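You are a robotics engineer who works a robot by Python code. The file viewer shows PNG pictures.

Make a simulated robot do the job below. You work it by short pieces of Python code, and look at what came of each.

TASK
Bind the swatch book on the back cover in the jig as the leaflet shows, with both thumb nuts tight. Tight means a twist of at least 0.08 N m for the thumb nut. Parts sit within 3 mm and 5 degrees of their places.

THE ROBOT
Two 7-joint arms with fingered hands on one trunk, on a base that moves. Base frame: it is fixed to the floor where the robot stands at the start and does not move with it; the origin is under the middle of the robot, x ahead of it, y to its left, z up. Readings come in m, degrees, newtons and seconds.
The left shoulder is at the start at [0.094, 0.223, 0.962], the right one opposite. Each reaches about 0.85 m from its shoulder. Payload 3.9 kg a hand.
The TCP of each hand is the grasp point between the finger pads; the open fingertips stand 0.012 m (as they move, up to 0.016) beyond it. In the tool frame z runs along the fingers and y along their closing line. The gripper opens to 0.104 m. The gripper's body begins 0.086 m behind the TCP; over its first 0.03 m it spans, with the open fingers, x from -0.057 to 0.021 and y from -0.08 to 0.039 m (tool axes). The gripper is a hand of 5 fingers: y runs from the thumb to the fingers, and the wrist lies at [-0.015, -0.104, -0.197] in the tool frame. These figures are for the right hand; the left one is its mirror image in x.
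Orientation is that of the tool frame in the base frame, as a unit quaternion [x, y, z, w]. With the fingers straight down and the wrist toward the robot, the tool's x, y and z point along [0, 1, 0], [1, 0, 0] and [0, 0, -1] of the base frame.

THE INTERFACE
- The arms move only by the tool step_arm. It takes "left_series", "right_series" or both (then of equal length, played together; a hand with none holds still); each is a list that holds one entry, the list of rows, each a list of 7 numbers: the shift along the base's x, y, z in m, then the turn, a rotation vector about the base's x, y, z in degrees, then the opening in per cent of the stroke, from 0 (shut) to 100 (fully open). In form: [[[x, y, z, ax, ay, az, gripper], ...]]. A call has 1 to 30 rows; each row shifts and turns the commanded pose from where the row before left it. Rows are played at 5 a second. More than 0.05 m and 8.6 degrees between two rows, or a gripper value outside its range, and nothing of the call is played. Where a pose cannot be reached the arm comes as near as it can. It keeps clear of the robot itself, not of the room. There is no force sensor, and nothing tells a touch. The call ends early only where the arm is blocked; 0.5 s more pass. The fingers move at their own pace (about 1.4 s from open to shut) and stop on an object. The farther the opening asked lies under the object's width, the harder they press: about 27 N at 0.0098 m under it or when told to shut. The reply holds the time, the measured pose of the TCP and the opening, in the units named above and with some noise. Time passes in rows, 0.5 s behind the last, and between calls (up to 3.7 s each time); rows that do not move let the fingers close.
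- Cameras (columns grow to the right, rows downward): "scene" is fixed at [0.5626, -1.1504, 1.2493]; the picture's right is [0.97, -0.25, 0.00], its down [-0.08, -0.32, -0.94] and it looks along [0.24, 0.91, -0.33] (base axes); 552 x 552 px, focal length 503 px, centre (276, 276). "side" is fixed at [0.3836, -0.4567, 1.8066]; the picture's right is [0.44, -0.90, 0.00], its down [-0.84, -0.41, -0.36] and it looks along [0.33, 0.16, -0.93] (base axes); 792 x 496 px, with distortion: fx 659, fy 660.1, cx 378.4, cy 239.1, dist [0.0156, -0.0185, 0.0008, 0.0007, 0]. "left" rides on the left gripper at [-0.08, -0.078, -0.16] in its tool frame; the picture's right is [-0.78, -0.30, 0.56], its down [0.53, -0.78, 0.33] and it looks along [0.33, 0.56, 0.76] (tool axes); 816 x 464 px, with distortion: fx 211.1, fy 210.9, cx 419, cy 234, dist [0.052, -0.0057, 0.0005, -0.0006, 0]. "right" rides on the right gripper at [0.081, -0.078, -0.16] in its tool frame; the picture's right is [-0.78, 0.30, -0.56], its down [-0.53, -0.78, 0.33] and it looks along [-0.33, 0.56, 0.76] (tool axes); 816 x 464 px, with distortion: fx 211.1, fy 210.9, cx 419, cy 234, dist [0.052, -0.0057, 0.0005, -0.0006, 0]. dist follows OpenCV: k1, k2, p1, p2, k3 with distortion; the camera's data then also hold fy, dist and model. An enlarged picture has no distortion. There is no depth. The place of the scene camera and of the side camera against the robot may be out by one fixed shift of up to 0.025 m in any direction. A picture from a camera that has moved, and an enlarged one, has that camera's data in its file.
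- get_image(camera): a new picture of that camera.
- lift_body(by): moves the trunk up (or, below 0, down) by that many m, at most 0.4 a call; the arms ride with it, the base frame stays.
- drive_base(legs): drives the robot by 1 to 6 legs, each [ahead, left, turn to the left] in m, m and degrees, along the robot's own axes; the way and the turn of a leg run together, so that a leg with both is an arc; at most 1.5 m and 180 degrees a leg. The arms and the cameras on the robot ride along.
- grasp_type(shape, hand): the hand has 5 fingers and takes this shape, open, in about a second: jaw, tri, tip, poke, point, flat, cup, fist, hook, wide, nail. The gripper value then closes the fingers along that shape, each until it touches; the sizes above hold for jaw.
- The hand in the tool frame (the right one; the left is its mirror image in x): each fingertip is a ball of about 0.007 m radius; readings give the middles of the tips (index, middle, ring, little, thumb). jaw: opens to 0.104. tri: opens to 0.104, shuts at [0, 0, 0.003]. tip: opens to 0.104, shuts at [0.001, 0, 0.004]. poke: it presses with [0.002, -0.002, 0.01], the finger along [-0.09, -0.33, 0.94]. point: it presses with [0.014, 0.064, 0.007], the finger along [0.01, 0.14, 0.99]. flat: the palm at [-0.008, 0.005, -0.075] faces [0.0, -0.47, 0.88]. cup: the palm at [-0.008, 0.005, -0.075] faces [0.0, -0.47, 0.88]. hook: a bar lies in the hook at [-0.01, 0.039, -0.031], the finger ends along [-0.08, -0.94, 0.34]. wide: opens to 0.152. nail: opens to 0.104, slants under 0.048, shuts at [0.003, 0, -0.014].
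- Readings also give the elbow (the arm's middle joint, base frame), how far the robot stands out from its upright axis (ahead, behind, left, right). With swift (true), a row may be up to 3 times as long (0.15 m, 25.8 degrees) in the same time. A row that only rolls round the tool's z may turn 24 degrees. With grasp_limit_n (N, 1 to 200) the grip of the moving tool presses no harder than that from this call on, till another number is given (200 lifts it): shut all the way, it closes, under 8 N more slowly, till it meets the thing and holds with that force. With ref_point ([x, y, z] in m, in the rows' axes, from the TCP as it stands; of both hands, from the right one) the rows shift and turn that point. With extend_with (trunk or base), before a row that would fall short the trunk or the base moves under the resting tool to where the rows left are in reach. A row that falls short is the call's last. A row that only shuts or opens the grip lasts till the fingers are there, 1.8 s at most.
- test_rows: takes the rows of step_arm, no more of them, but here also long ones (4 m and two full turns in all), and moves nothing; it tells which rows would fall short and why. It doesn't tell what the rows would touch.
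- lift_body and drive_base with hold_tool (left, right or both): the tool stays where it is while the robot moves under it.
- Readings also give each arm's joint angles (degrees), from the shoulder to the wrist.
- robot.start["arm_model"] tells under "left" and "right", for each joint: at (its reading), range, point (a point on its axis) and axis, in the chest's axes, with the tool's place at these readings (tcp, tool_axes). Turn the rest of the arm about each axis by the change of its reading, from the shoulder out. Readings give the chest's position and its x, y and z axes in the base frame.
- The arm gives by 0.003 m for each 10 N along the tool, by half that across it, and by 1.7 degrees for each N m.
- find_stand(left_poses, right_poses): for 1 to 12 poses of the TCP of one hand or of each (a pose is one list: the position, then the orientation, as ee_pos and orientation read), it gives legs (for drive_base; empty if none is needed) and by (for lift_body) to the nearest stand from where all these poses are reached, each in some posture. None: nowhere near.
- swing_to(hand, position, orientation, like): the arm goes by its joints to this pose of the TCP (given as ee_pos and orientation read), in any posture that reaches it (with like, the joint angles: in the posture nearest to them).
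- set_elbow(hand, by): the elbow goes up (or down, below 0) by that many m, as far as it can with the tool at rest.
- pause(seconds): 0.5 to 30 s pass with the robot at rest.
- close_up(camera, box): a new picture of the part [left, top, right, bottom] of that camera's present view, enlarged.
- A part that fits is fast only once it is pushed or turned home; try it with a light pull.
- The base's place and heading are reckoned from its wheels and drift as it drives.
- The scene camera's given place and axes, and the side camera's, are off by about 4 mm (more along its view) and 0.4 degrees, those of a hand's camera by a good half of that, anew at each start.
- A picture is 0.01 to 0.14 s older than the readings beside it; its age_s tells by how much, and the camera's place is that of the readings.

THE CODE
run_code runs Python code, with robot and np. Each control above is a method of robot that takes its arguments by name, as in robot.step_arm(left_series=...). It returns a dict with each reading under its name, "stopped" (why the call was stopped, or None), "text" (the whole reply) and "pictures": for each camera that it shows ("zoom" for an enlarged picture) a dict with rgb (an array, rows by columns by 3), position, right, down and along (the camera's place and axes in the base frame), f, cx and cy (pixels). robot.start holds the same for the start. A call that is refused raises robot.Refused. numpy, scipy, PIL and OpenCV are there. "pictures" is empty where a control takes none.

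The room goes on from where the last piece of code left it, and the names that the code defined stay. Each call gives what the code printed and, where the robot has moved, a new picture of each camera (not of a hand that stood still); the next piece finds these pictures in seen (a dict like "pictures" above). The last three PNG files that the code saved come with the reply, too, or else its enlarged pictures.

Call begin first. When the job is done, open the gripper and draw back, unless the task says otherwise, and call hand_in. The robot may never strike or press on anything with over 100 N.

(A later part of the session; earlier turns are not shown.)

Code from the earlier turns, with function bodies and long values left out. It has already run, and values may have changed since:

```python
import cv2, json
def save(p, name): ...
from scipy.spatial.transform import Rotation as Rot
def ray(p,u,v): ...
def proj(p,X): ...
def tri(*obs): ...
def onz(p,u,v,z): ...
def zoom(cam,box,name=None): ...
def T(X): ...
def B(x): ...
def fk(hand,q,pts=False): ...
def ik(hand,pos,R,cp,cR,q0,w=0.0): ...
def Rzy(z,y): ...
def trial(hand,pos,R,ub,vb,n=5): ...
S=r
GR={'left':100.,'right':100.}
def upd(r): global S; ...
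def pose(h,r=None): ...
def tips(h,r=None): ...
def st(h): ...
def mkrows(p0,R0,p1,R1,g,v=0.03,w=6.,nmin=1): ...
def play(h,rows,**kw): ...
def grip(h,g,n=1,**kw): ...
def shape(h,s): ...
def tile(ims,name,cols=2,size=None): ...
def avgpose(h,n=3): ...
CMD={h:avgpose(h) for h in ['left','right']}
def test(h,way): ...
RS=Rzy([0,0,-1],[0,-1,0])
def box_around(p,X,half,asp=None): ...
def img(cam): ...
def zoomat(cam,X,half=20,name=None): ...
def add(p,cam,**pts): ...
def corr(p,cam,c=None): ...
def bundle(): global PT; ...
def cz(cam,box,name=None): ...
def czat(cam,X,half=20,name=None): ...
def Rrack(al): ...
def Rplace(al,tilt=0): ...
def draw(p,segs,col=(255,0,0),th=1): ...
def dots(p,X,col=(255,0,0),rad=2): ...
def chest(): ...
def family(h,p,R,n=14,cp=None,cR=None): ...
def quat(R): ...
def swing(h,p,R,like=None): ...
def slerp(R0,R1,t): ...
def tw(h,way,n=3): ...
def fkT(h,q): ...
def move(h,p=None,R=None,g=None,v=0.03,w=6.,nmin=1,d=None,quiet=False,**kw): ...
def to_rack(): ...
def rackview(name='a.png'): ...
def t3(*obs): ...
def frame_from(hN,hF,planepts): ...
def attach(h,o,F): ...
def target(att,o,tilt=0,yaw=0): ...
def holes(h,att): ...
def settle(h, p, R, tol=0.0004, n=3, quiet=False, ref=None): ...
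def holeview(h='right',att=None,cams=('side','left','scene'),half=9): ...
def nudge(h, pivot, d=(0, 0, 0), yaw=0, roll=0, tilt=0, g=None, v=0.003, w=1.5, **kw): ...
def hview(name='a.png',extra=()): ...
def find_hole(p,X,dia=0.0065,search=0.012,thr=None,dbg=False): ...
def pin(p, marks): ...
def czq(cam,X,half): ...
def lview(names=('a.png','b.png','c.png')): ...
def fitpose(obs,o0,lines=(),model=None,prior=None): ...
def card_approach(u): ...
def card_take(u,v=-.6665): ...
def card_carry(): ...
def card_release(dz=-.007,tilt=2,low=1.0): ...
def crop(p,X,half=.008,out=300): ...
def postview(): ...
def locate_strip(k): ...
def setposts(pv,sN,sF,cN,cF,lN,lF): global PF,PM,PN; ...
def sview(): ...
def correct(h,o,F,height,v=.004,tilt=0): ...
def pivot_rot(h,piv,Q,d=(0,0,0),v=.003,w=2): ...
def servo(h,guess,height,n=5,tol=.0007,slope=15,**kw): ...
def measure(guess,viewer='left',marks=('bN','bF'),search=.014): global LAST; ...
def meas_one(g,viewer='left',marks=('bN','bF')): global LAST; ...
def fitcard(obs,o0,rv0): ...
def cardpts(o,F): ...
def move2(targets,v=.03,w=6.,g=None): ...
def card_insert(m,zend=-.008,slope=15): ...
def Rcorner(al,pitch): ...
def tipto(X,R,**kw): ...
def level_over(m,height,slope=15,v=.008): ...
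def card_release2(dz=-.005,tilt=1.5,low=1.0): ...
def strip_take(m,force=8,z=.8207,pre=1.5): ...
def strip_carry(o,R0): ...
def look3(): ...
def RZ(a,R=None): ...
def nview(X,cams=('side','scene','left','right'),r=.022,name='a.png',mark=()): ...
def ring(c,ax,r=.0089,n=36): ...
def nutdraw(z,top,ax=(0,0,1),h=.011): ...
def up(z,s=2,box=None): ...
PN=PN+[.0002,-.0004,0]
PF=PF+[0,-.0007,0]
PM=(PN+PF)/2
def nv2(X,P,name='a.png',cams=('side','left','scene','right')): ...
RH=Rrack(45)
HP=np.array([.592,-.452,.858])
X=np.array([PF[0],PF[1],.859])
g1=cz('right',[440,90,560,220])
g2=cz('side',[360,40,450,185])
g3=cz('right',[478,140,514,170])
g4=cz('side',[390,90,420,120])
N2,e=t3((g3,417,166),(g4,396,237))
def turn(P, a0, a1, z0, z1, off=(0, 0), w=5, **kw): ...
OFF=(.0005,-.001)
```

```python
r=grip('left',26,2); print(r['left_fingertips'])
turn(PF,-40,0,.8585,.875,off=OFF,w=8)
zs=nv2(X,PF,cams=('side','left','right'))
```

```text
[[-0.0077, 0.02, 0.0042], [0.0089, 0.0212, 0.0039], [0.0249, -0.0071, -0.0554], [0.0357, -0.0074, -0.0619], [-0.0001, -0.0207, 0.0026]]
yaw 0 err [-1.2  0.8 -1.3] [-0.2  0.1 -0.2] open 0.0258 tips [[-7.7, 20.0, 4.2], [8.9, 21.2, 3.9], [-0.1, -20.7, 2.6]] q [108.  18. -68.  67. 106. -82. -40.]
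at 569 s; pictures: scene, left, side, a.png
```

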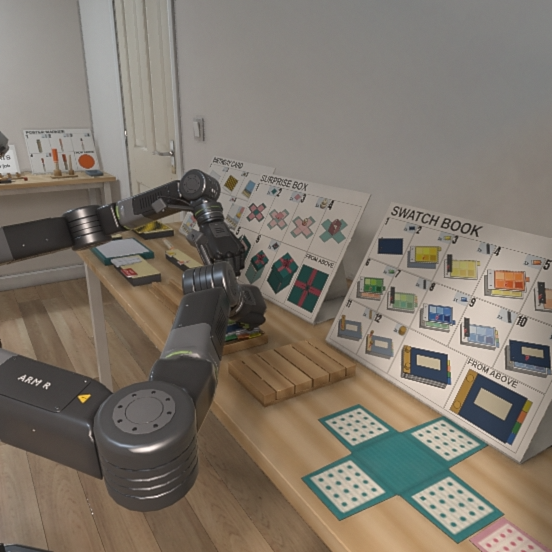

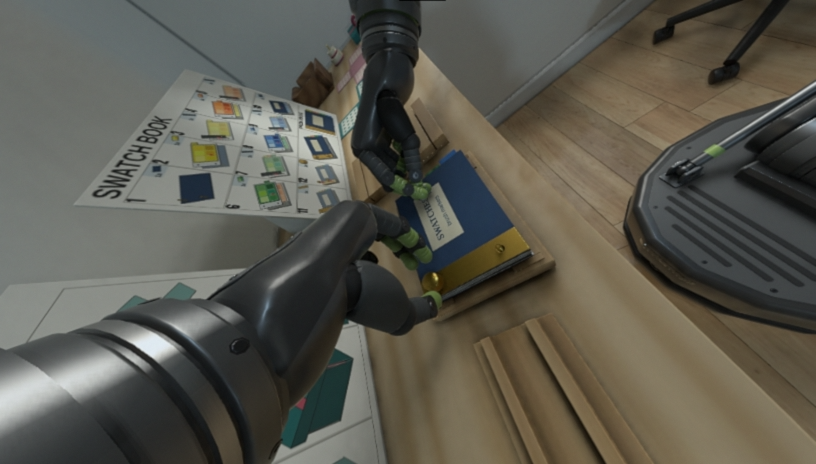

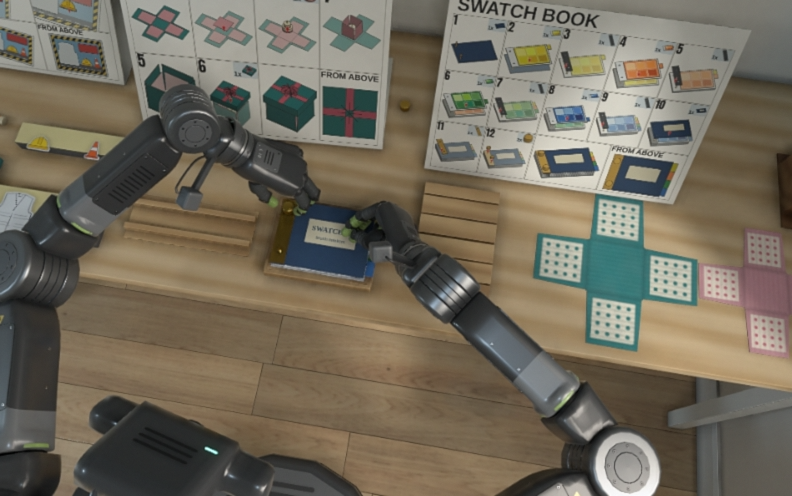

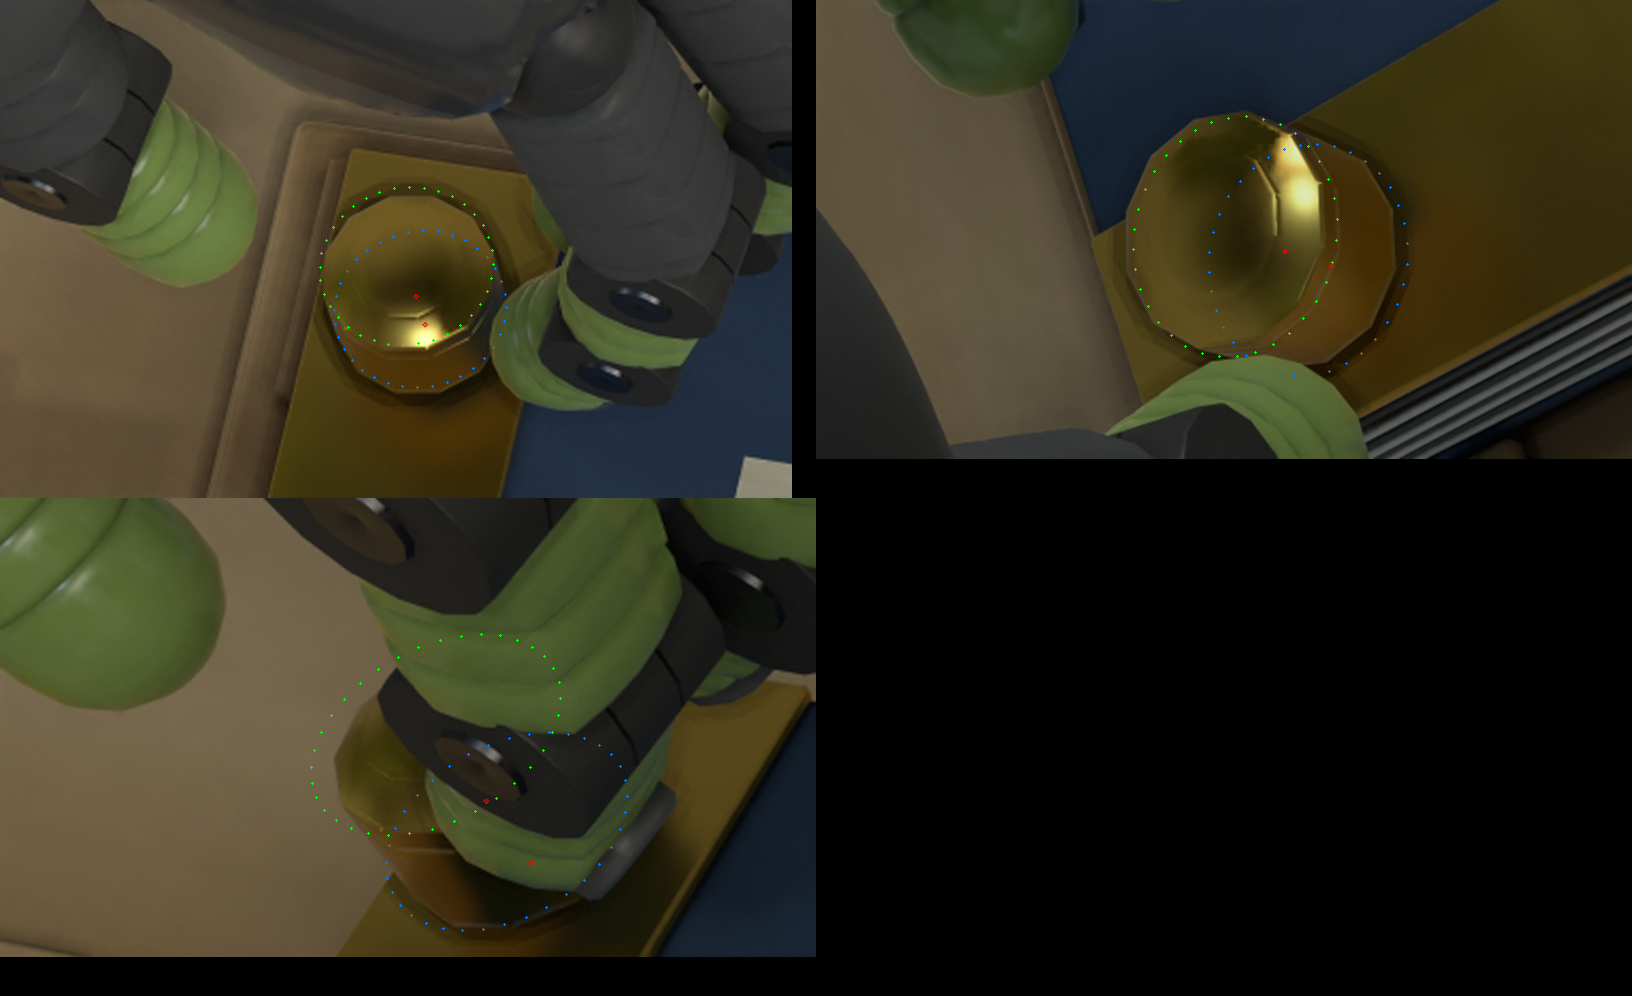

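```python
PF=PF+[-.0005,0,0]; PN=PN+[-.0005,0,0]; PM=(PN+PF)/2
def ringfit(z,X):
    return None
def nutcrop(P,zt=.857,cams=('side','left')):
    X=np.array([P[0],P[1],zt]); pts=[X+[.012,.012,.002],X+[-.012,-.012,.002],X+[.012,-.012,.002],X+[-.012,.012,.002],[P[0]-.004,P[1],.843],[P[0]+.004,P[1],.843]]
    return [crop(czat(c,pts,1),X-[0,0,.004],half=.016,out=400) for c in cams]
VIEW=[]
def stroke(P,zg,a0=60,a1=-15,g=10,F=12,dz=-.0005,view=True):
    a=np.degrees(np.arctan2(CMD['left'][1][1,0],CMD['left'][1][0,0]))
    turn(P,a,a0,CMD['left'][0][2],zg+.012,off=OFF,w=8)
    move('left',[*CMD['left'][0][:2],zg],v=.005,quiet=True)
    r=grip('left',g,2,grasp_limit_n=F); print(' closed',r['left_opening'],np.round(np.array(r['left_fingertips'])[[0,1,4]]*1000,1).tolist())
    turn(P,a0,a1,zg,zg+dz,off=OFF,w=5)
    grip('left',26,1)
    move('left',d=[0,0,.012],v=.006,quiet=True)
    if view:
        turn(P,a1,0,zg+.012,.885,off=OFF,w=8)
        VIEW.append(nutcrop(P))
def showview(n=4):
    V=VIEW[-n:]; tile([v[0] for v in V]+[v[1] for v in V],'a.png',cols=len(V))
move('left',[*CMD['left'][0][:2],.885],v=.01,quiet=True); VIEW.append(nutcrop(PF))
tw('left',[([PF[0],PF[1],.87],RZ(30)),([PF[0],PF[1],.858],RZ(60))])
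stroke(PF,.8585); showview()
```

```text
every row is in reach
yaw 60 err [-0.8  1.  -0.1] [-0.2 -0.2  0.2] open 0.0258 tips [[-7.7, 20.0, 4.2], [8.9, 21.2, 3.9], [-0.1, -20.7, 2.6]] q [114.  25. -80.  93.  73. -73.  40.]
 closed 0.011 [[-8.7, 11.2, 4.1], [9.2, 11.8, 3.0], [0.2, -10.1, 2.0]]
yaw -15 err [-0.8  0.7 -1.2] [-0.2  0.2 -0.1] open 0.0104 tips [[-8.7, 11.2, 4.1], [8.7, 13.3, 3.8], [-0.7, -12.0, 3.2]] q [107.  14. -68.  58. 110. -89. -58.]
yaw 0 err [-1.6 -0.1 -0.2] [-0.2 -0.3  0.1] open 0.0271 tips [[-9.2, 19.7, 2.4], [9.4, 21.3, 3.3], [0.9, -21.4, 3.3]] q [110.  18. -69.  67. 107. -82. -40.]
at 581 s; pictures: scene, left, side, a.png
```

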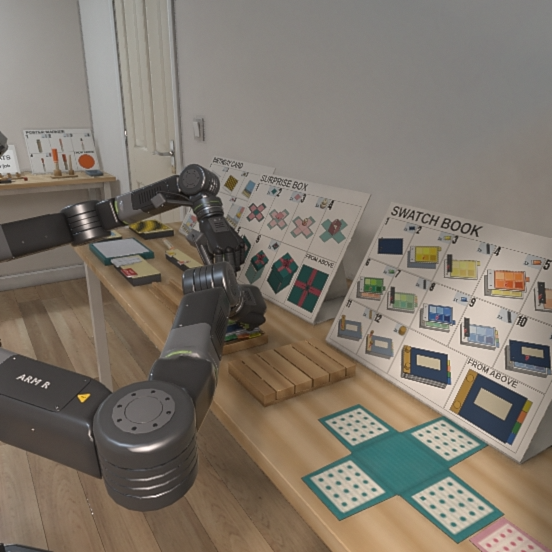

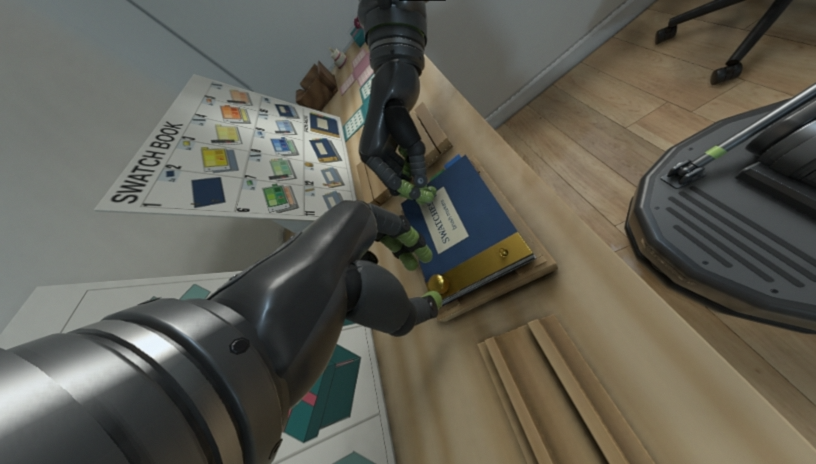

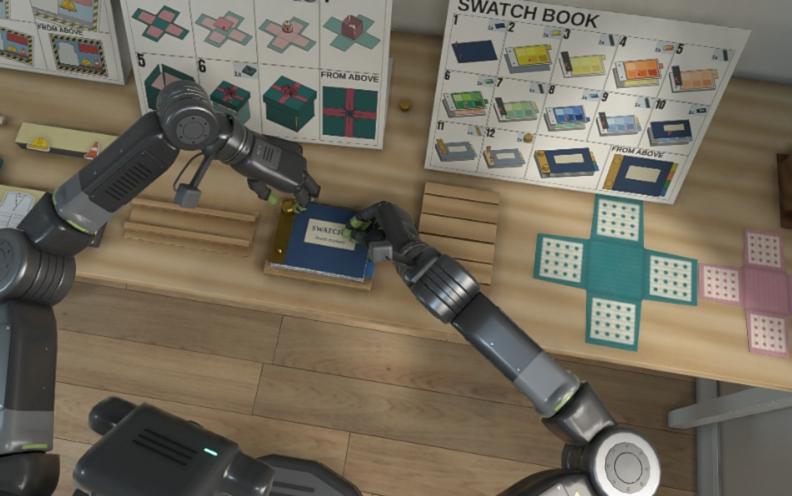

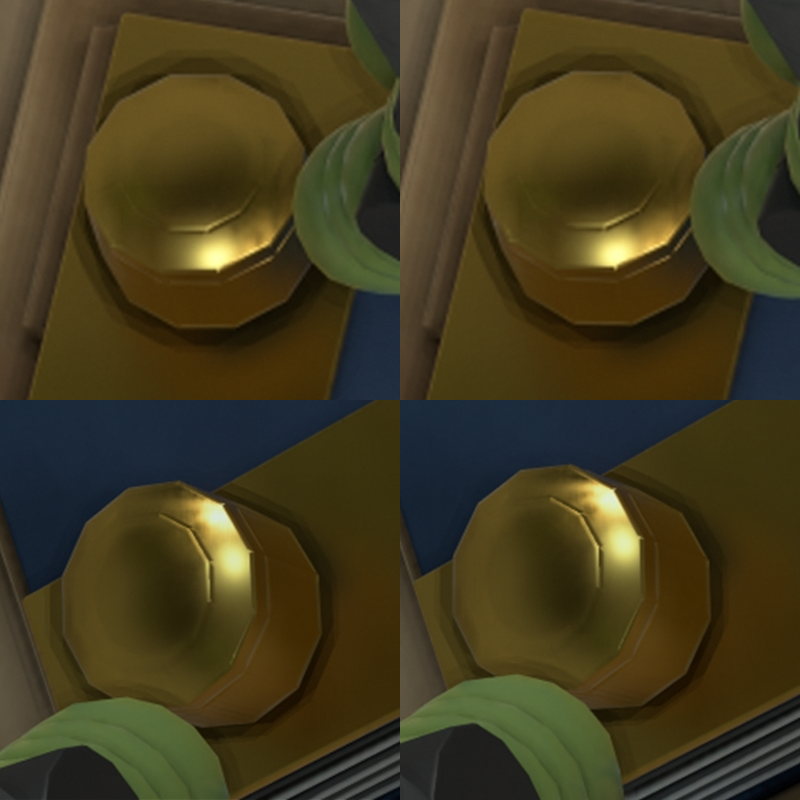

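```python
turn(PF,0,0.01,.885,.87,off=OFF)
move('left',[*CMD['left'][0][:2],.8595],v=.005)
ims=[]
def tp(r): return r['left_opening'],np.round(np.array(r['left_fingertips'])[[0,1,4]]*1000,1).tolist()
for g,F in ((16,12),(10,12),(5,12),(0,12)):
    r=grip('left',g,2,grasp_limit_n=F); r=upd(robot.pause(seconds=1)); print(g,F,tp(r)); ims.append(nutcrop(PF))
tile([v[0] for v in ims]+[v[1] for v in ims],'a.png',cols=4)
print(r['text'][:1500])
```

```text
yaw 0.01 err [-0.5 -0.  -1.3] [-0.2 -0.3  0. ] open 0.0271 tips [[-9.2, 19.7, 2.4], [9.4, 21.3, 3.3], [0.9, -21.4, 3.3]] q [108.  19. -69.  68. 106. -81. -40.]
left at [ 0.6252 -0.3502  0.8589] err mm [-0.8 -0.7 -0.6] deg [-0.2 -0.3  0. ] open 0.0271 q [107.  19. -69.  69. 106. -80. -40.]
16 12 (0.0177, [[-8.7, 15.9, 4.6], [9.2, 14.6, 4.5], [0.6, -15.6, 2.4]])
10 12 (0.0133, [[-9.2, 10.8, 3.3], [8.0, 13.5, 2.9], [-0.1, -12.0, 2.3]])
5 12 (0.0103, [[-8.0, 9.2, 3.1], [8.1, 11.7, 3.4], [0.1, -11.1, 1.7]])
0 12 (0.0067, [[-7.5, 6.0, 2.8], [8.6, 10.9, 4.6], [-1.2, -9.8, 2.6]])
clock: 590.1
left_ee_pos: [0.7007, -0.151, 0.8595]
left_orientation: [0.989, 0.148, 0.003, 0.002]
left_opening: 0.0067
left_shape: tri
left_fingertips: [[-0.0075, 0.006, 0.0028], [0.0086, 0.0109, 0.0046], [0.0258, -0.0048, -0.0656], [0.0366, -0.0065, -0.0703], [-0.0012, -0.0098, 0.0026]]
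left_joint angles: [106.6, 19.3, -69.4, 68.8, 105.8, -79.9, -40.4]
left_elbow: [0.4214, 0.0834, 0.965]
right_ee_pos: [0.7036, -0.2613, 0.8558]
right_orientation: [0.549, 0.743, 0.227, -0.308]
right_opening: 0.0
right_shape: tri
right_fingertips: [[0.0072, -0.0001, 0.0023], [-0.0106, -0.0053, -0.0014], [-0.0261, -0.004, -0.0647], [-0.0371, -0.0052, -0.0708], [-0.0002, 0.0073, -0.0026]]
right_joint angles: [97.0, 56.4, -72.3, 113.9, -106.6, 46.6, -103.2]
right_elbow: [0.5423, -0.7148, 0.9328]
trunk travel left (down, up): [-0.1, 0.291]
robot x, y, heading: [0.1215, -0.3366, 16.9]
stands out: [0.672, 0.446, 0.391, 0.559]
chest position: [0.1798, -0.3192, 0.9711]
chest axes: [[0.9124, 0.279, -0.2994], [-0.2922, 0.9563, 0.0007], [0.2865, 0.0869, 0.9541]]
at 590 s; pictures: scene, left, side, a.png
```

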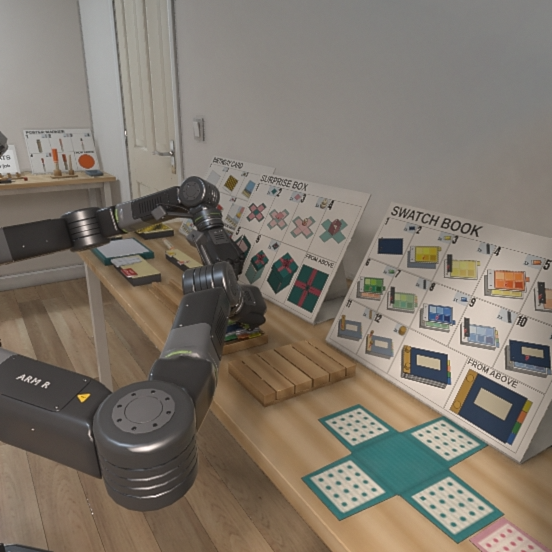

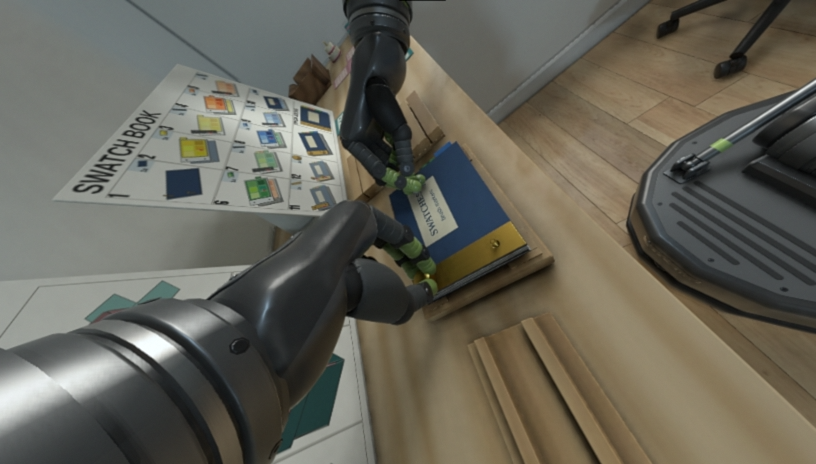

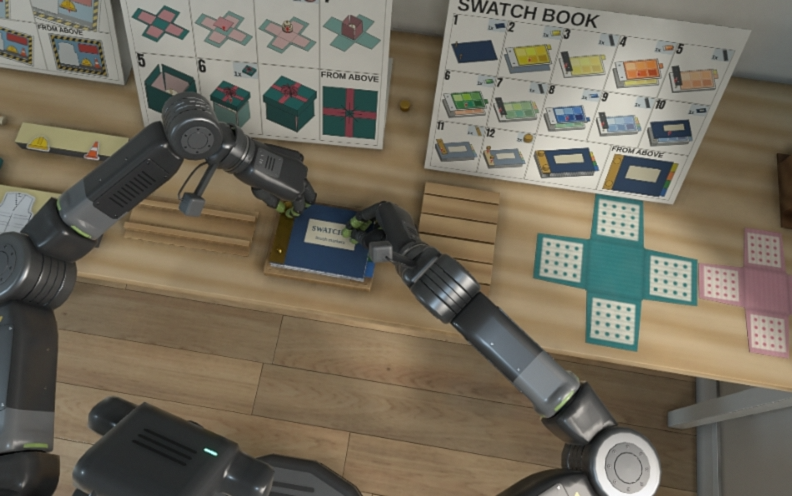

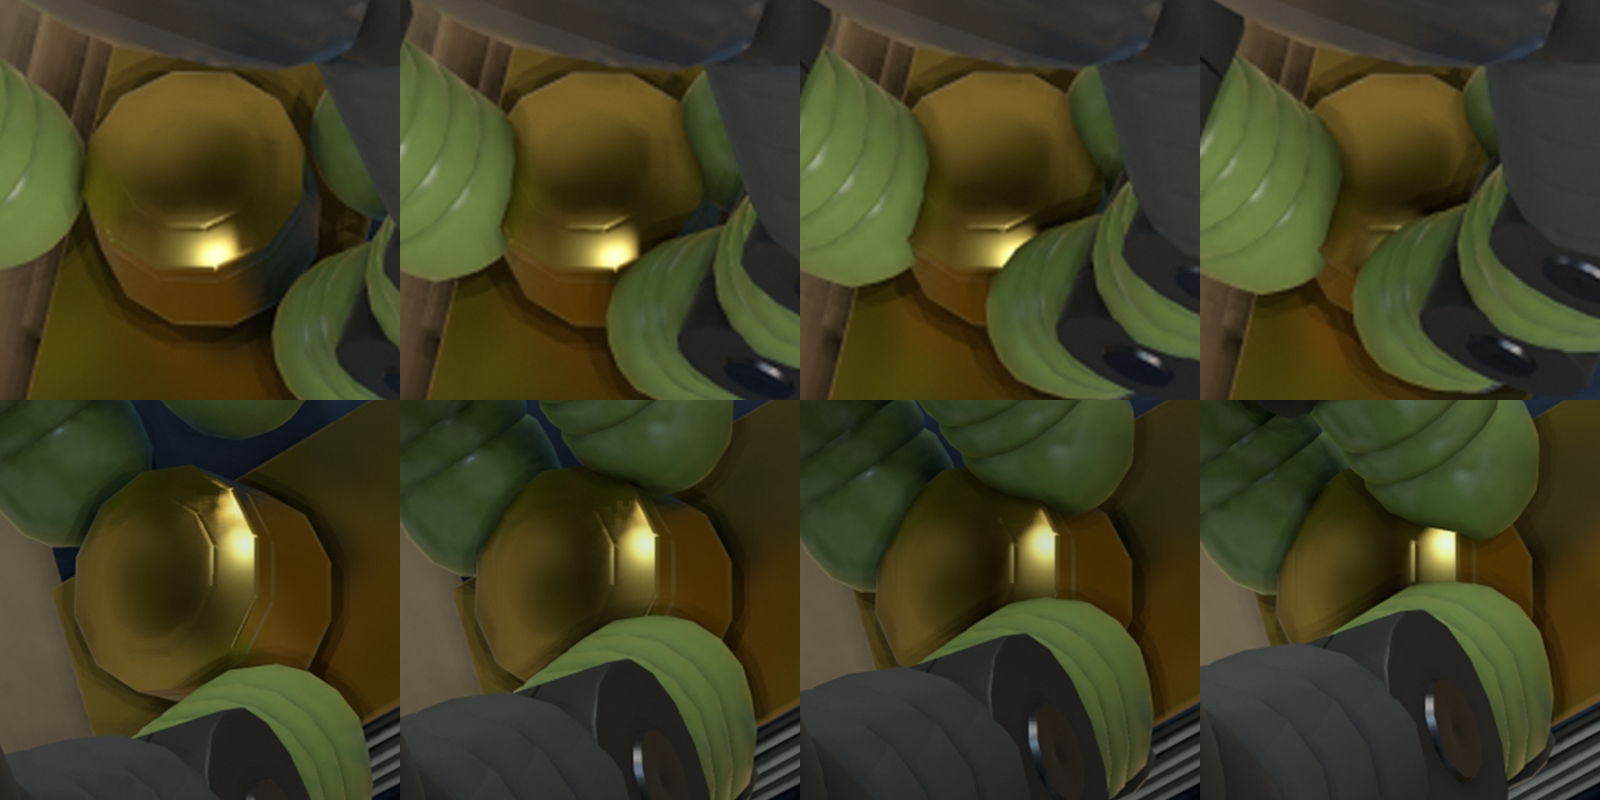

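```python
turn(PF,0,-15,.8595,.8593,off=OFF,w=3)
r=grip('left',26,1)
move('left',d=[0,0,.012],v=.006,quiet=True)
turn(PF,-15,0,.871,.885,off=OFF,w=8)
VIEW.append(nutcrop(PF)); showview(3); print(tips('right')[[0,1,4]])
```

```text
yaw -15 err [0.4 0.7 0.2] [-0.6  0.2 -0.2] open 0.0071 tips [[-7.7, 6.7, 2.0], [9.9, 11.1, 3.8], [-0.7, -8.5, 1.6]] q [107.  14. -67.  58. 110. -90. -58.]
yaw 0 err [-1.4 -1.8 -0.3] [-0.2  0.1  0.1] open 0.0265 tips [[-9.3, 19.9, 3.5], [8.8, 20.6, 4.2], [-0.1, -23.1, 2.5]] q [109.  18. -69.  66. 107. -82. -40.]
[[ 0.5962 -0.4485  0.8593]
 [ 0.5912 -0.4632  0.8493]
 [ 0.6052 -0.4568  0.8573]]
at 595 s; pictures: scene, left, side, a.png
```

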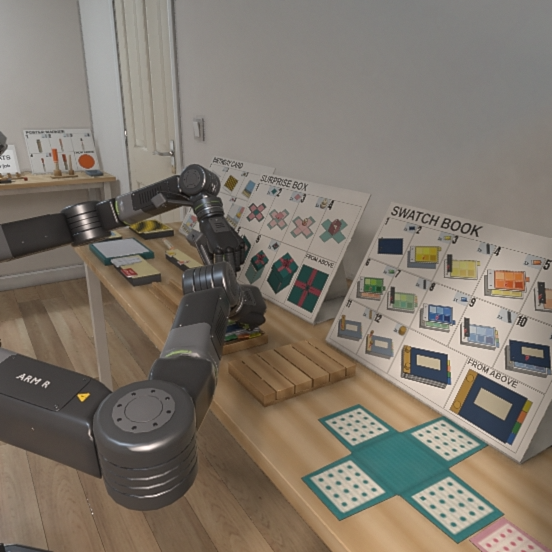

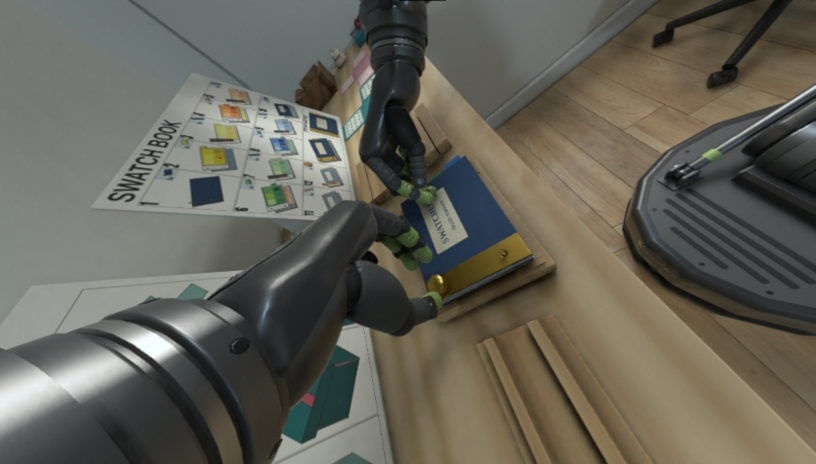

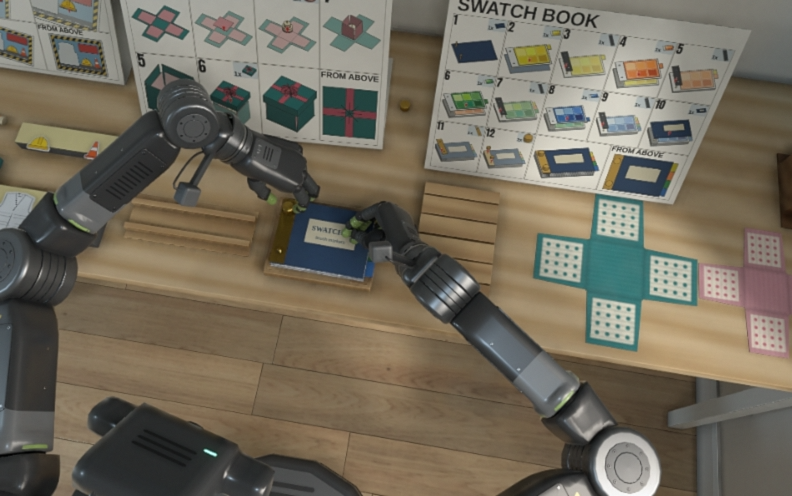

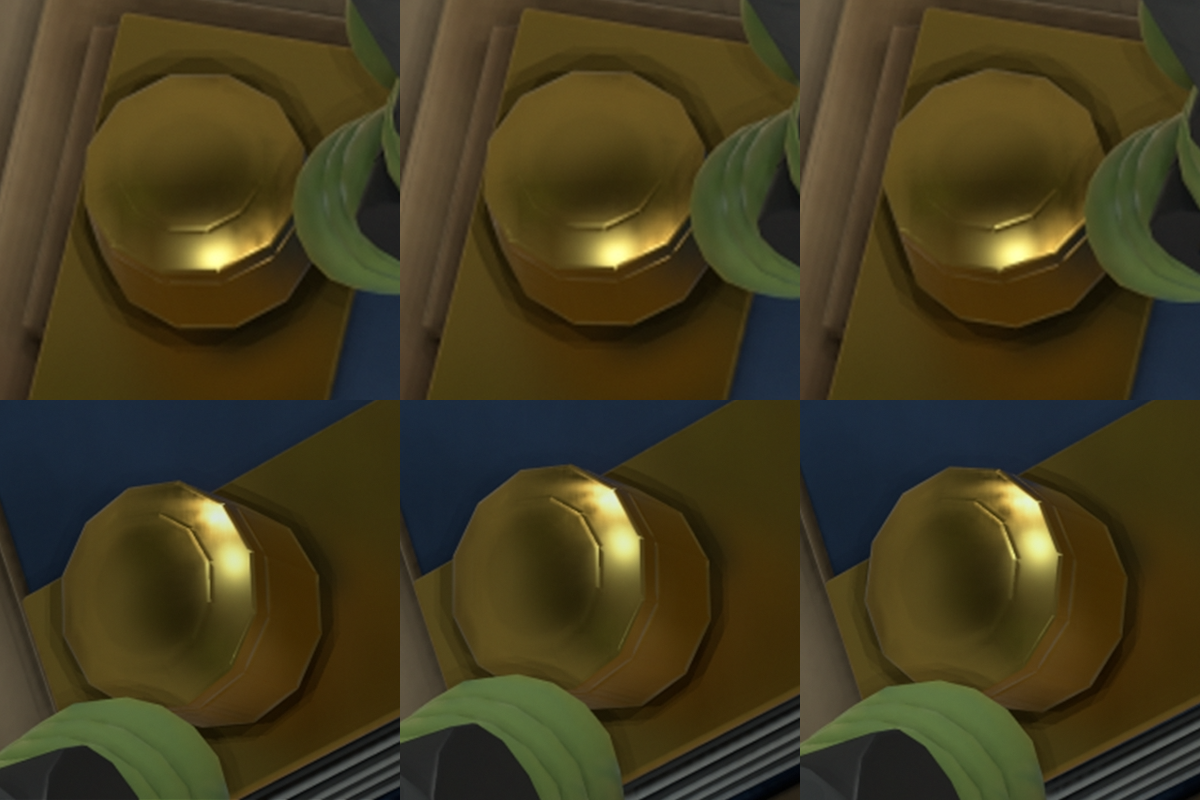

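```python
OFF=(.0012,-.0012)
for i in range(2): stroke(PF,.8587,g=0,F=10)
showview(3)
```

```text
yaw 60 err [-1.2  0.5  0.8] [-0.2 -0.2  0.1] open 0.0265 tips [[-9.3, 19.9, 3.5], [8.8, 20.6, 4.2], [-0.1, -23.1, 2.5]] q [115.  25. -82.  93.  75. -72.  40.]
 closed 0.008 [[-8.4, 13.0, 3.9], [8.3, 11.3, 4.0], [-0.5, -12.3, 2.7]]
yaw -15 err [ 0.   1.9 -0.7] [-0.5 -0.2 -0.2] open 0.0061 tips [[-8.1, 8.3, 3.6], [9.1, 7.1, 3.1], [-0.5, -7.8, 2.4]] q [107.  14. -69.  58. 111. -89. -59.]
yaw 0 err [-1.9 -0.2 -0.8] [-0.1  0.1  0. ] open 0.0271 tips [[-7.6, 20.3, 3.4], [9.1, 20.7, 2.7], [-0.4, -21.2, 3.1]] q [110.  18. -71.  66. 109. -81. -40.]
yaw 60 err [-0.9  0.3  0.7] [-0.  -0.3  0.3] open 0.0271 tips [[-7.6, 20.3, 3.4], [9.1, 20.7, 2.7], [-0.4, -21.2, 3.1]] q [118.  25. -85.  93.  76. -70.  41.]
 closed 0.008 [[-9.8, 15.1, 4.6], [9.4, 10.1, 3.9], [0.9, -12.1, 2.9]]
yaw -15 err [ 2.5  1.  -0.1] [-0.6 -0.1  0.1] open 0.0068 tips [[-8.8, 11.2, 4.0], [11.0, 9.3, 3.9], [2.3, -12.2, 3.1]] q [108.  14. -70.  57. 113. -88. -59.]
yaw 0 err [-1.2  0.8  0.2] [-0.2 -0.1  0. ] open 0.0279 tips [[-8.9, 20.2, 3.9], [8.7, 20.2, 3.7], [-0.1, -21.2, 2.5]] q [111.  19. -72.  66. 110. -80. -41.]
at 617 s; pictures: scene, side, a.png
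```

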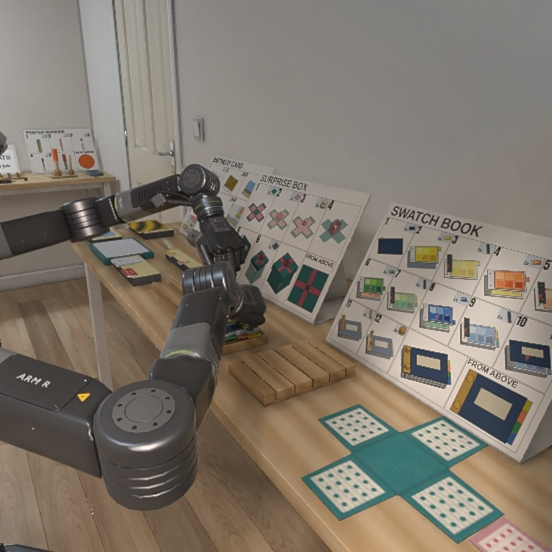

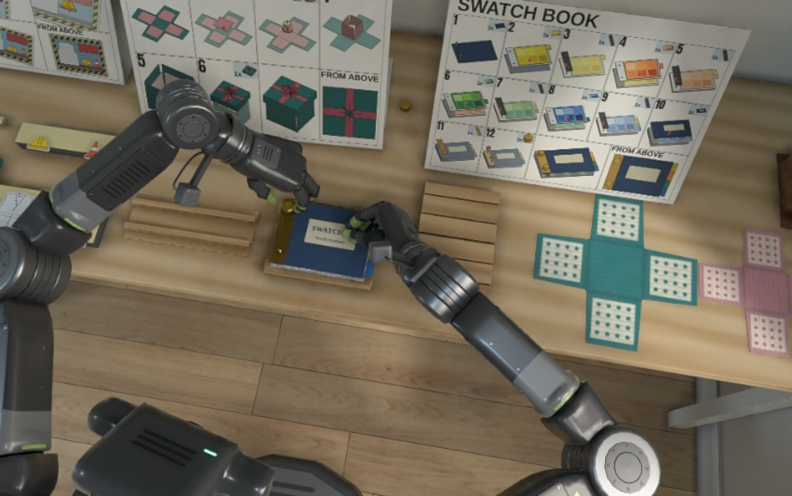

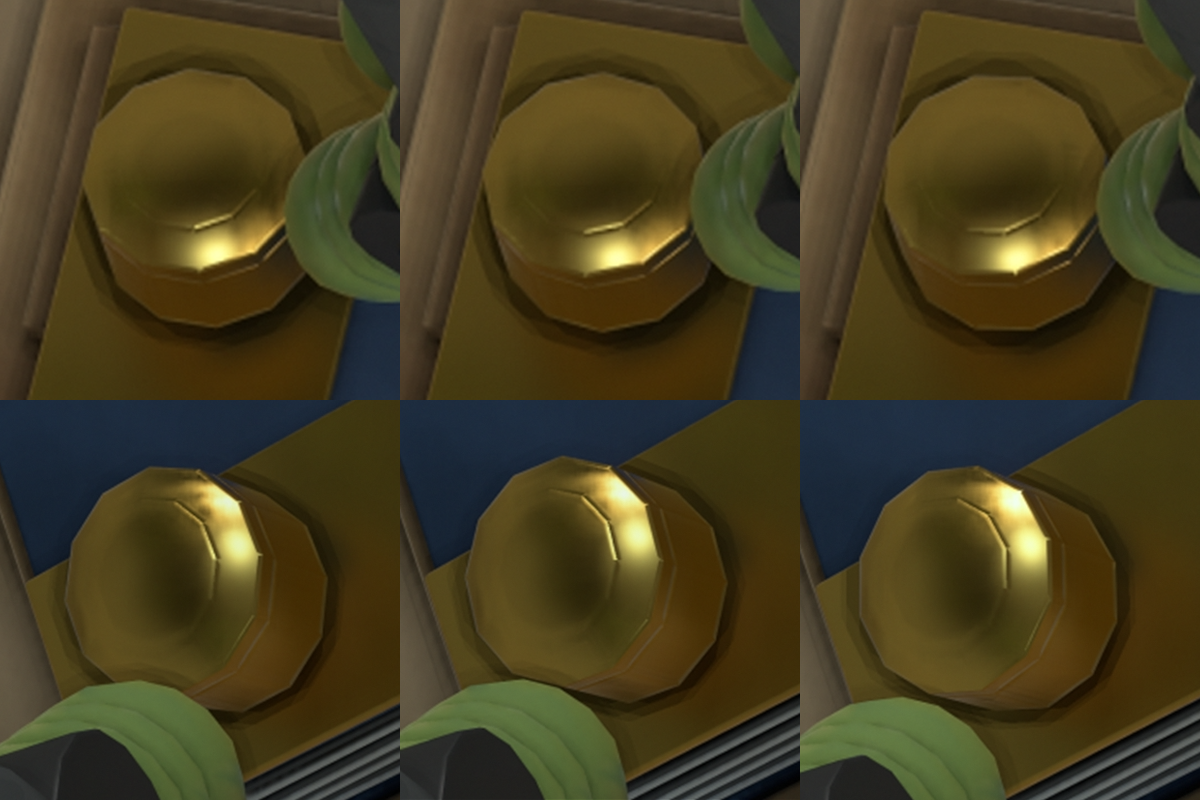

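```python
from scipy import ndimage as ndi
def nutfit(z,P,zt=.857):
    # fit a 12-sided prism's outline: picture shift and facet angle (clockwise positive, mod 30)
    im=cv2.GaussianBlur(z['rgb'].astype(np.float32),(0,0),1.2); gx=np.stack([cv2.Sobel(im[...,c],cv2.CV_32F,1,0) for c in range(3)],-1); gy=np.stack([cv2.Sobel(im[...,c],cv2.CV_32F,0,1) for c in range(3)],-1)
    def outline(ph,r=.00895,h=.0108):
        t=np.radians(-ph+30*np.arange(12)); V=np.c_[P[0]+r*np.cos(t),P[1]+r*np.sin(t)]
        uv=proj(z,B(np.r_[np.c_[V,np.full(12,zt)],np.c_[V,np.full(12,zt-h)]])); H=cv2.convexHull(uv.astype(np.float32))[:,0]
        pts=[];ns=[]
        for a,b in zip(H,np.roll(H,-1,0)):
            L=np.linalg.norm(b-a); k=max(2,int(L/4)); s=(np.arange(k)+.5)/k; pts.append(a+s[:,None]*(b-a)); ns.append(np.tile([(b-a)[1]/L,-(b-a)[0]/L],(k,1)))
        return np.concatenate(pts),np.concatenate(ns)
    best=(-1,)
    sh=np.array([(i,j) for i in range(-30,31) for j in range(-30,31)])
    for ph in np.arange(0,30,1.):
        pts,ns=outline(ph); Q=np.clip(np.round(pts[None]+sh[:,None]).astype(int),0,im.shape[0]-1)
        g=gx[Q[...,1],Q[...,0]]*ns[None,:,0:1]+gy[Q[...,1],Q[...,0]]*ns[None,:,1:2]
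        sc_=np.sqrt(np.minimum(np.linalg.norm(g,axis=2),80)).mean(1); k=sc_.argmax()
        if sc_[k]>best[0]: best=(sc_[k],ph,sh[k])
    return round(float(best[0]),2),best[1],best[2].tolist()
for v in VIEW: print(nutfit(v[0],PF),nutfit(v[1],PF))
for i in range(4): stroke(PF,.858,g=0,F=10); print('   ',nutfit(VIEW[-1][0],PF),nutfit(VIEW[-1][1],PF))
showview(4)
```

```text
(8.04, np.float64(4.0), [0, -6]) (7.22, np.float64(6.0), [-16, 2])
(7.97, np.float64(7.0), [0, -9]) (7.32, np.float64(7.0), [-27, -16])
(8.03, np.float64(15.0), [0, -9]) (7.29, np.float64(16.0), [-12, -14])
(8.01, np.float64(23.0), [0, -5]) (8.48, np.float64(24.0), [-13, -23])
(8.06, np.float64(7.0), [0, -4]) (8.31, np.float64(7.0), [-21, -14])
yaw 60 err [-1.4  1.3 -0.6] [-0.1 -0.1  0.1] open 0.0279 tips [[-8.9, 20.2, 3.9], [8.7, 20.2, 3.7], [-0.1, -21.2, 2.5]] q [119.  26. -87.  93.  77. -68.  41.]
 closed 0.01 [[-9.3, 13.4, 3.7], [9.3, 9.1, 4.2], [0.3, -11.1, 1.8]]
yaw -15 err [2.4 1.7 0.1] [-0.5 -0.5  0.1] open 0.0102 tips [[-7.9, 13.0, 4.3], [7.8, 7.7, 2.9], [1.1, -12.3, 1.8]] q [108.  15. -72.  58. 113. -87. -60.]
yaw 0 err [-2.4  0.6  0.5] [-0.1 -0.1  0. ] open 0.0265 tips [[-8.5, 21.5, 3.7], [8.0, 21.4, 3.5], [-0.8, -21.3, 3.6]] q [112.  19. -74.  67. 112. -80. -41.]
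    (7.82, np.float64(9.0), [-1, -3]) (8.24, np.float64(9.0), [-9, -5])
yaw 60 err [-0.4  1.7  0.2] [-0.2 -0.2  0.1] open 0.0265 tips [[-8.5, 21.5, 3.7], [8.0, 21.4, 3.5], [-0.8, -21.3, 3.6]] q [121.  26. -89.  93.  79. -67.  41.]
 closed 0.01 [[-9.2, 14.7, 3.3], [9.4, 9.2, 3.6], [1.6, -11.1, 2.7]]
yaw -15 err [2.9 1.4 0.8] [-0.8 -0.1  0.5] open 0.0076 tips [[-8.9, 13.4, 3.8], [8.3, 9.8, 3.7], [2.3, -11.3, 3.7]] q [109.  15. -73.  58. 114. -86. -59.]
yaw 0 err [-0.8  1.1  1.3] [-0.1 -0.1 -0.1] open 0.0278 tips [[-8.4, 20.9, 4.2], [8.9, 21.0, 4.6], [-0.2, -22.1, 2.8]] q [113.  19. -75.  66. 113. -79. -41.]
    (7.9, np.float64(7.0), [1, -2]) (8.67, np.float64(6.0), [-16, -21])
yaw 60 err [-1.3  1.9  1.1] [-0.1 -0.3  0.1] open 0.0278 tips [[-8.4, 20.9, 4.2], [8.9, 21.0, 4.6], [-0.2, -22.1, 2.8]] q [121.  26. -90.  93.  79. -66.  42.]
 closed 0.0115 [[-8.6, 15.5, 4.1], [8.6, 9.3, 2.6], [0.0, -10.6, 2.4]]
yaw -15 err [4.2 1.3 0.8] [-0.2 -0.3  0.3] open 0.01 tips [[-9.1, 13.2, 3.5], [9.0, 7.7, 2.8], [1.9, -9.3, 1.4]] q [111.  15. -76.  58. 118. -86. -60.]
yaw 0 err [-3.1  1.9  0. ] [0.1 0.1 0. ] open 0.0284 tips [[-9.3, 19.6, 3.8], [8.7, 21.0, 3.8], [-0.4, -20.3, 3.1]] q [114.  20. -76.  66. 114. -79. -41.]
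    (7.74, np.float64(23.0), [0, -1]) (7.81, np.float64(24.0), [-15, -9])
yaw 60 err [-1.4  2.7 -0.4] [-0.2 -0.4  0.1] open 0.0284 tips [[-9.3, 19.6, 3.8], [8.7, 21.0, 3.8], [-0.4, -20.3, 3.1]] q [123.  26. -93.  93.  80. -64.  42.]
 closed 0.0072 [[-9.2, 15.6, 5.0], [9.1, 8.9, 4.2], [0.8, -11.1, 3.0]]
yaw -15 err [3.6 2.3 1.1] [-0.6 -0.4  0.4] open 0.0058 tips [[-9.2, 13.2, 4.2], [8.7, 7.7, 3.0], [1.1, -9.3, 2.9]] q [111.  15. -76.  58. 117. -85. -60.]
yaw 0 err [0.2 4.6 1.5] [-0.2 -0.1 -0.1] open 0.0287 tips [[-8.3, 20.1, 4.1], [10.1, 20.6, 4.3], [-0.1, -22.3, 3.3]] q [115.  20. -78.  66. 116. -78. -42.]
    (7.61, np.float64(11.0), [0, -1]) (7.56, np.float64(11.0), [-1, 3])
at 665 s; pictures: scene, left, side, a.png
```

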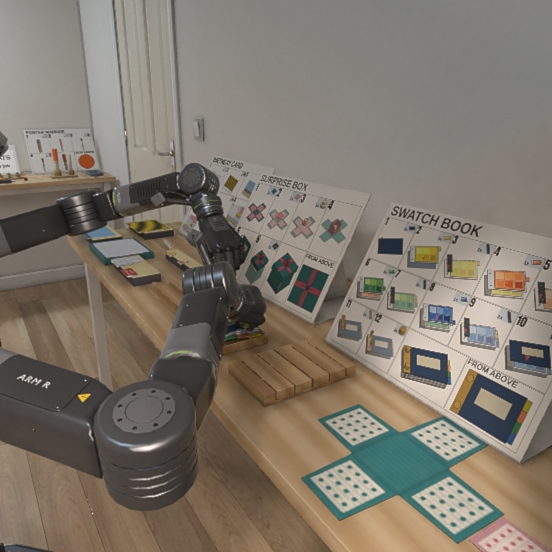

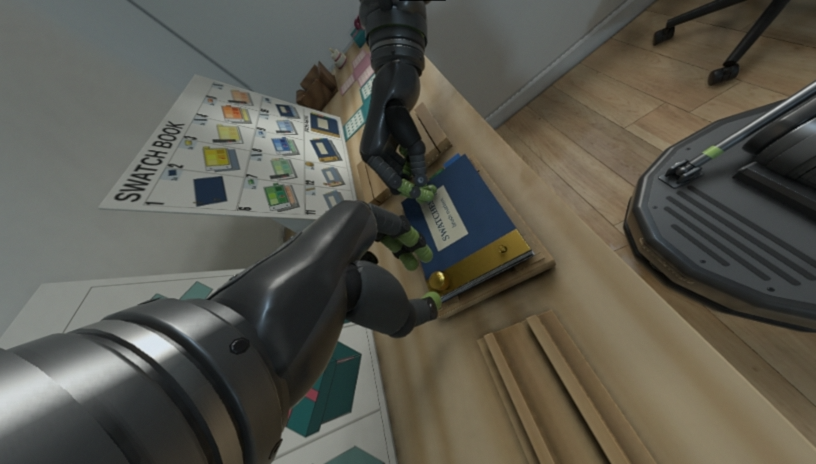

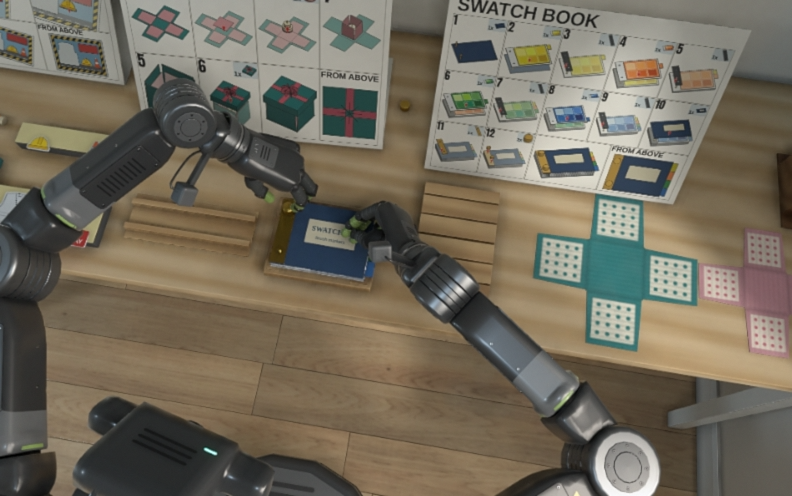

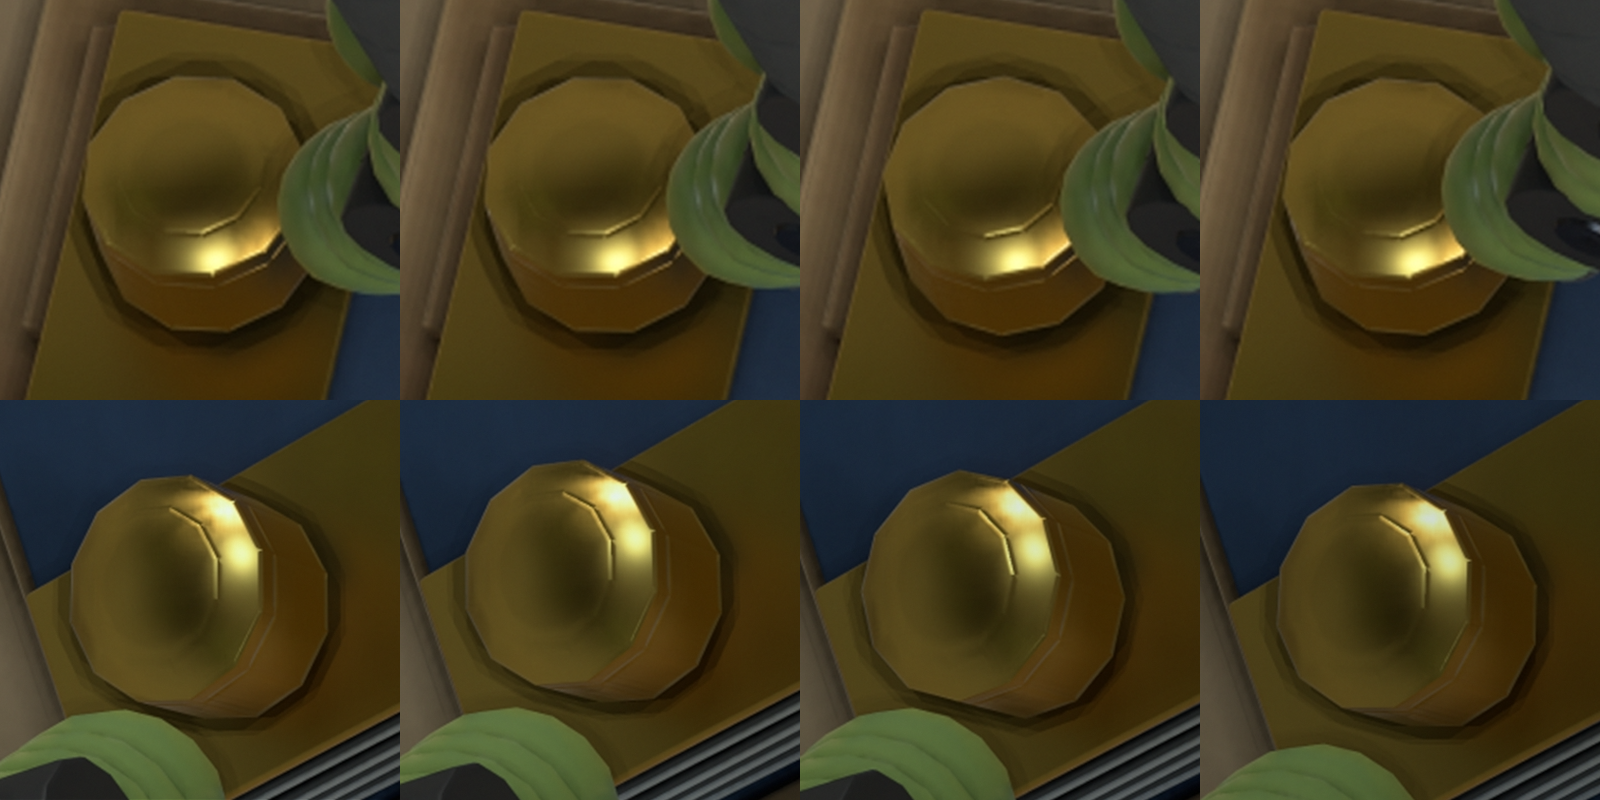

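```python
def sync(h,k=1.):
    pm,Rm=pose(h); p0,R0=CMD[h]; CMD[h]=(p0+k*(pm-p0),R0)
upd(robot.pause(seconds=.5)); print(pose('left')[0],CMD['left'][0],tips('right')[[0,1,4]],S['right_fingertips'])
sync('left')
RL=Rot.from_rotvec([-np.radians(30),0,0]).as_matrix()@RS
tw('left',[([.64,-.27,.89],RS),([.66,-.25,.86],RL)])
move('left',[.64,-.27,.89],RS,quiet=True)
move('left',[.66,-.25,.86],RL)
z=czat('left',[PF+[.025,0,.01],PF+[.025,0,-.03],PN+[-.02,0,.01],PN+[-.02,.012,-.03]],3,'a.png'); print(T(z['position']))
z=czat('left',[PF+[.014,0,.01],PF+[.014,0,-.015],PF+[-.014,0,.01],PF+[-.014,.012,-.015]],1); save(nutdraw(z,[PF[0],PF[1],.857]),'b.png')
```

```text
[ 0.627  -0.3455  0.8869] [ 0.6268 -0.3497  0.885 ] [[ 0.596  -0.4476  0.8583]
 [ 0.5921 -0.4617  0.8486]
 [ 0.6049 -0.4559  0.8564]] [[0.0072, -0.0001, 0.0023], [-0.0096, -0.004, -0.0008], [-0.0261, -0.004, -0.0647], [-0.0371, -0.0052, -0.0708], [0.0, 0.0088, -0.0022]]
every row is in reach
left at [ 0.6591 -0.2514  0.8587] err mm [-0.9 -1.4 -1.3] deg [-0.2  0.2 -0. ] open 0.0287 q [ 96.  34. -63.  61. 133. -75. -68.]
[ 0.5762 -0.1062  0.9604]
at 669 s; pictures: scene, left, side, a.png, b.png
```

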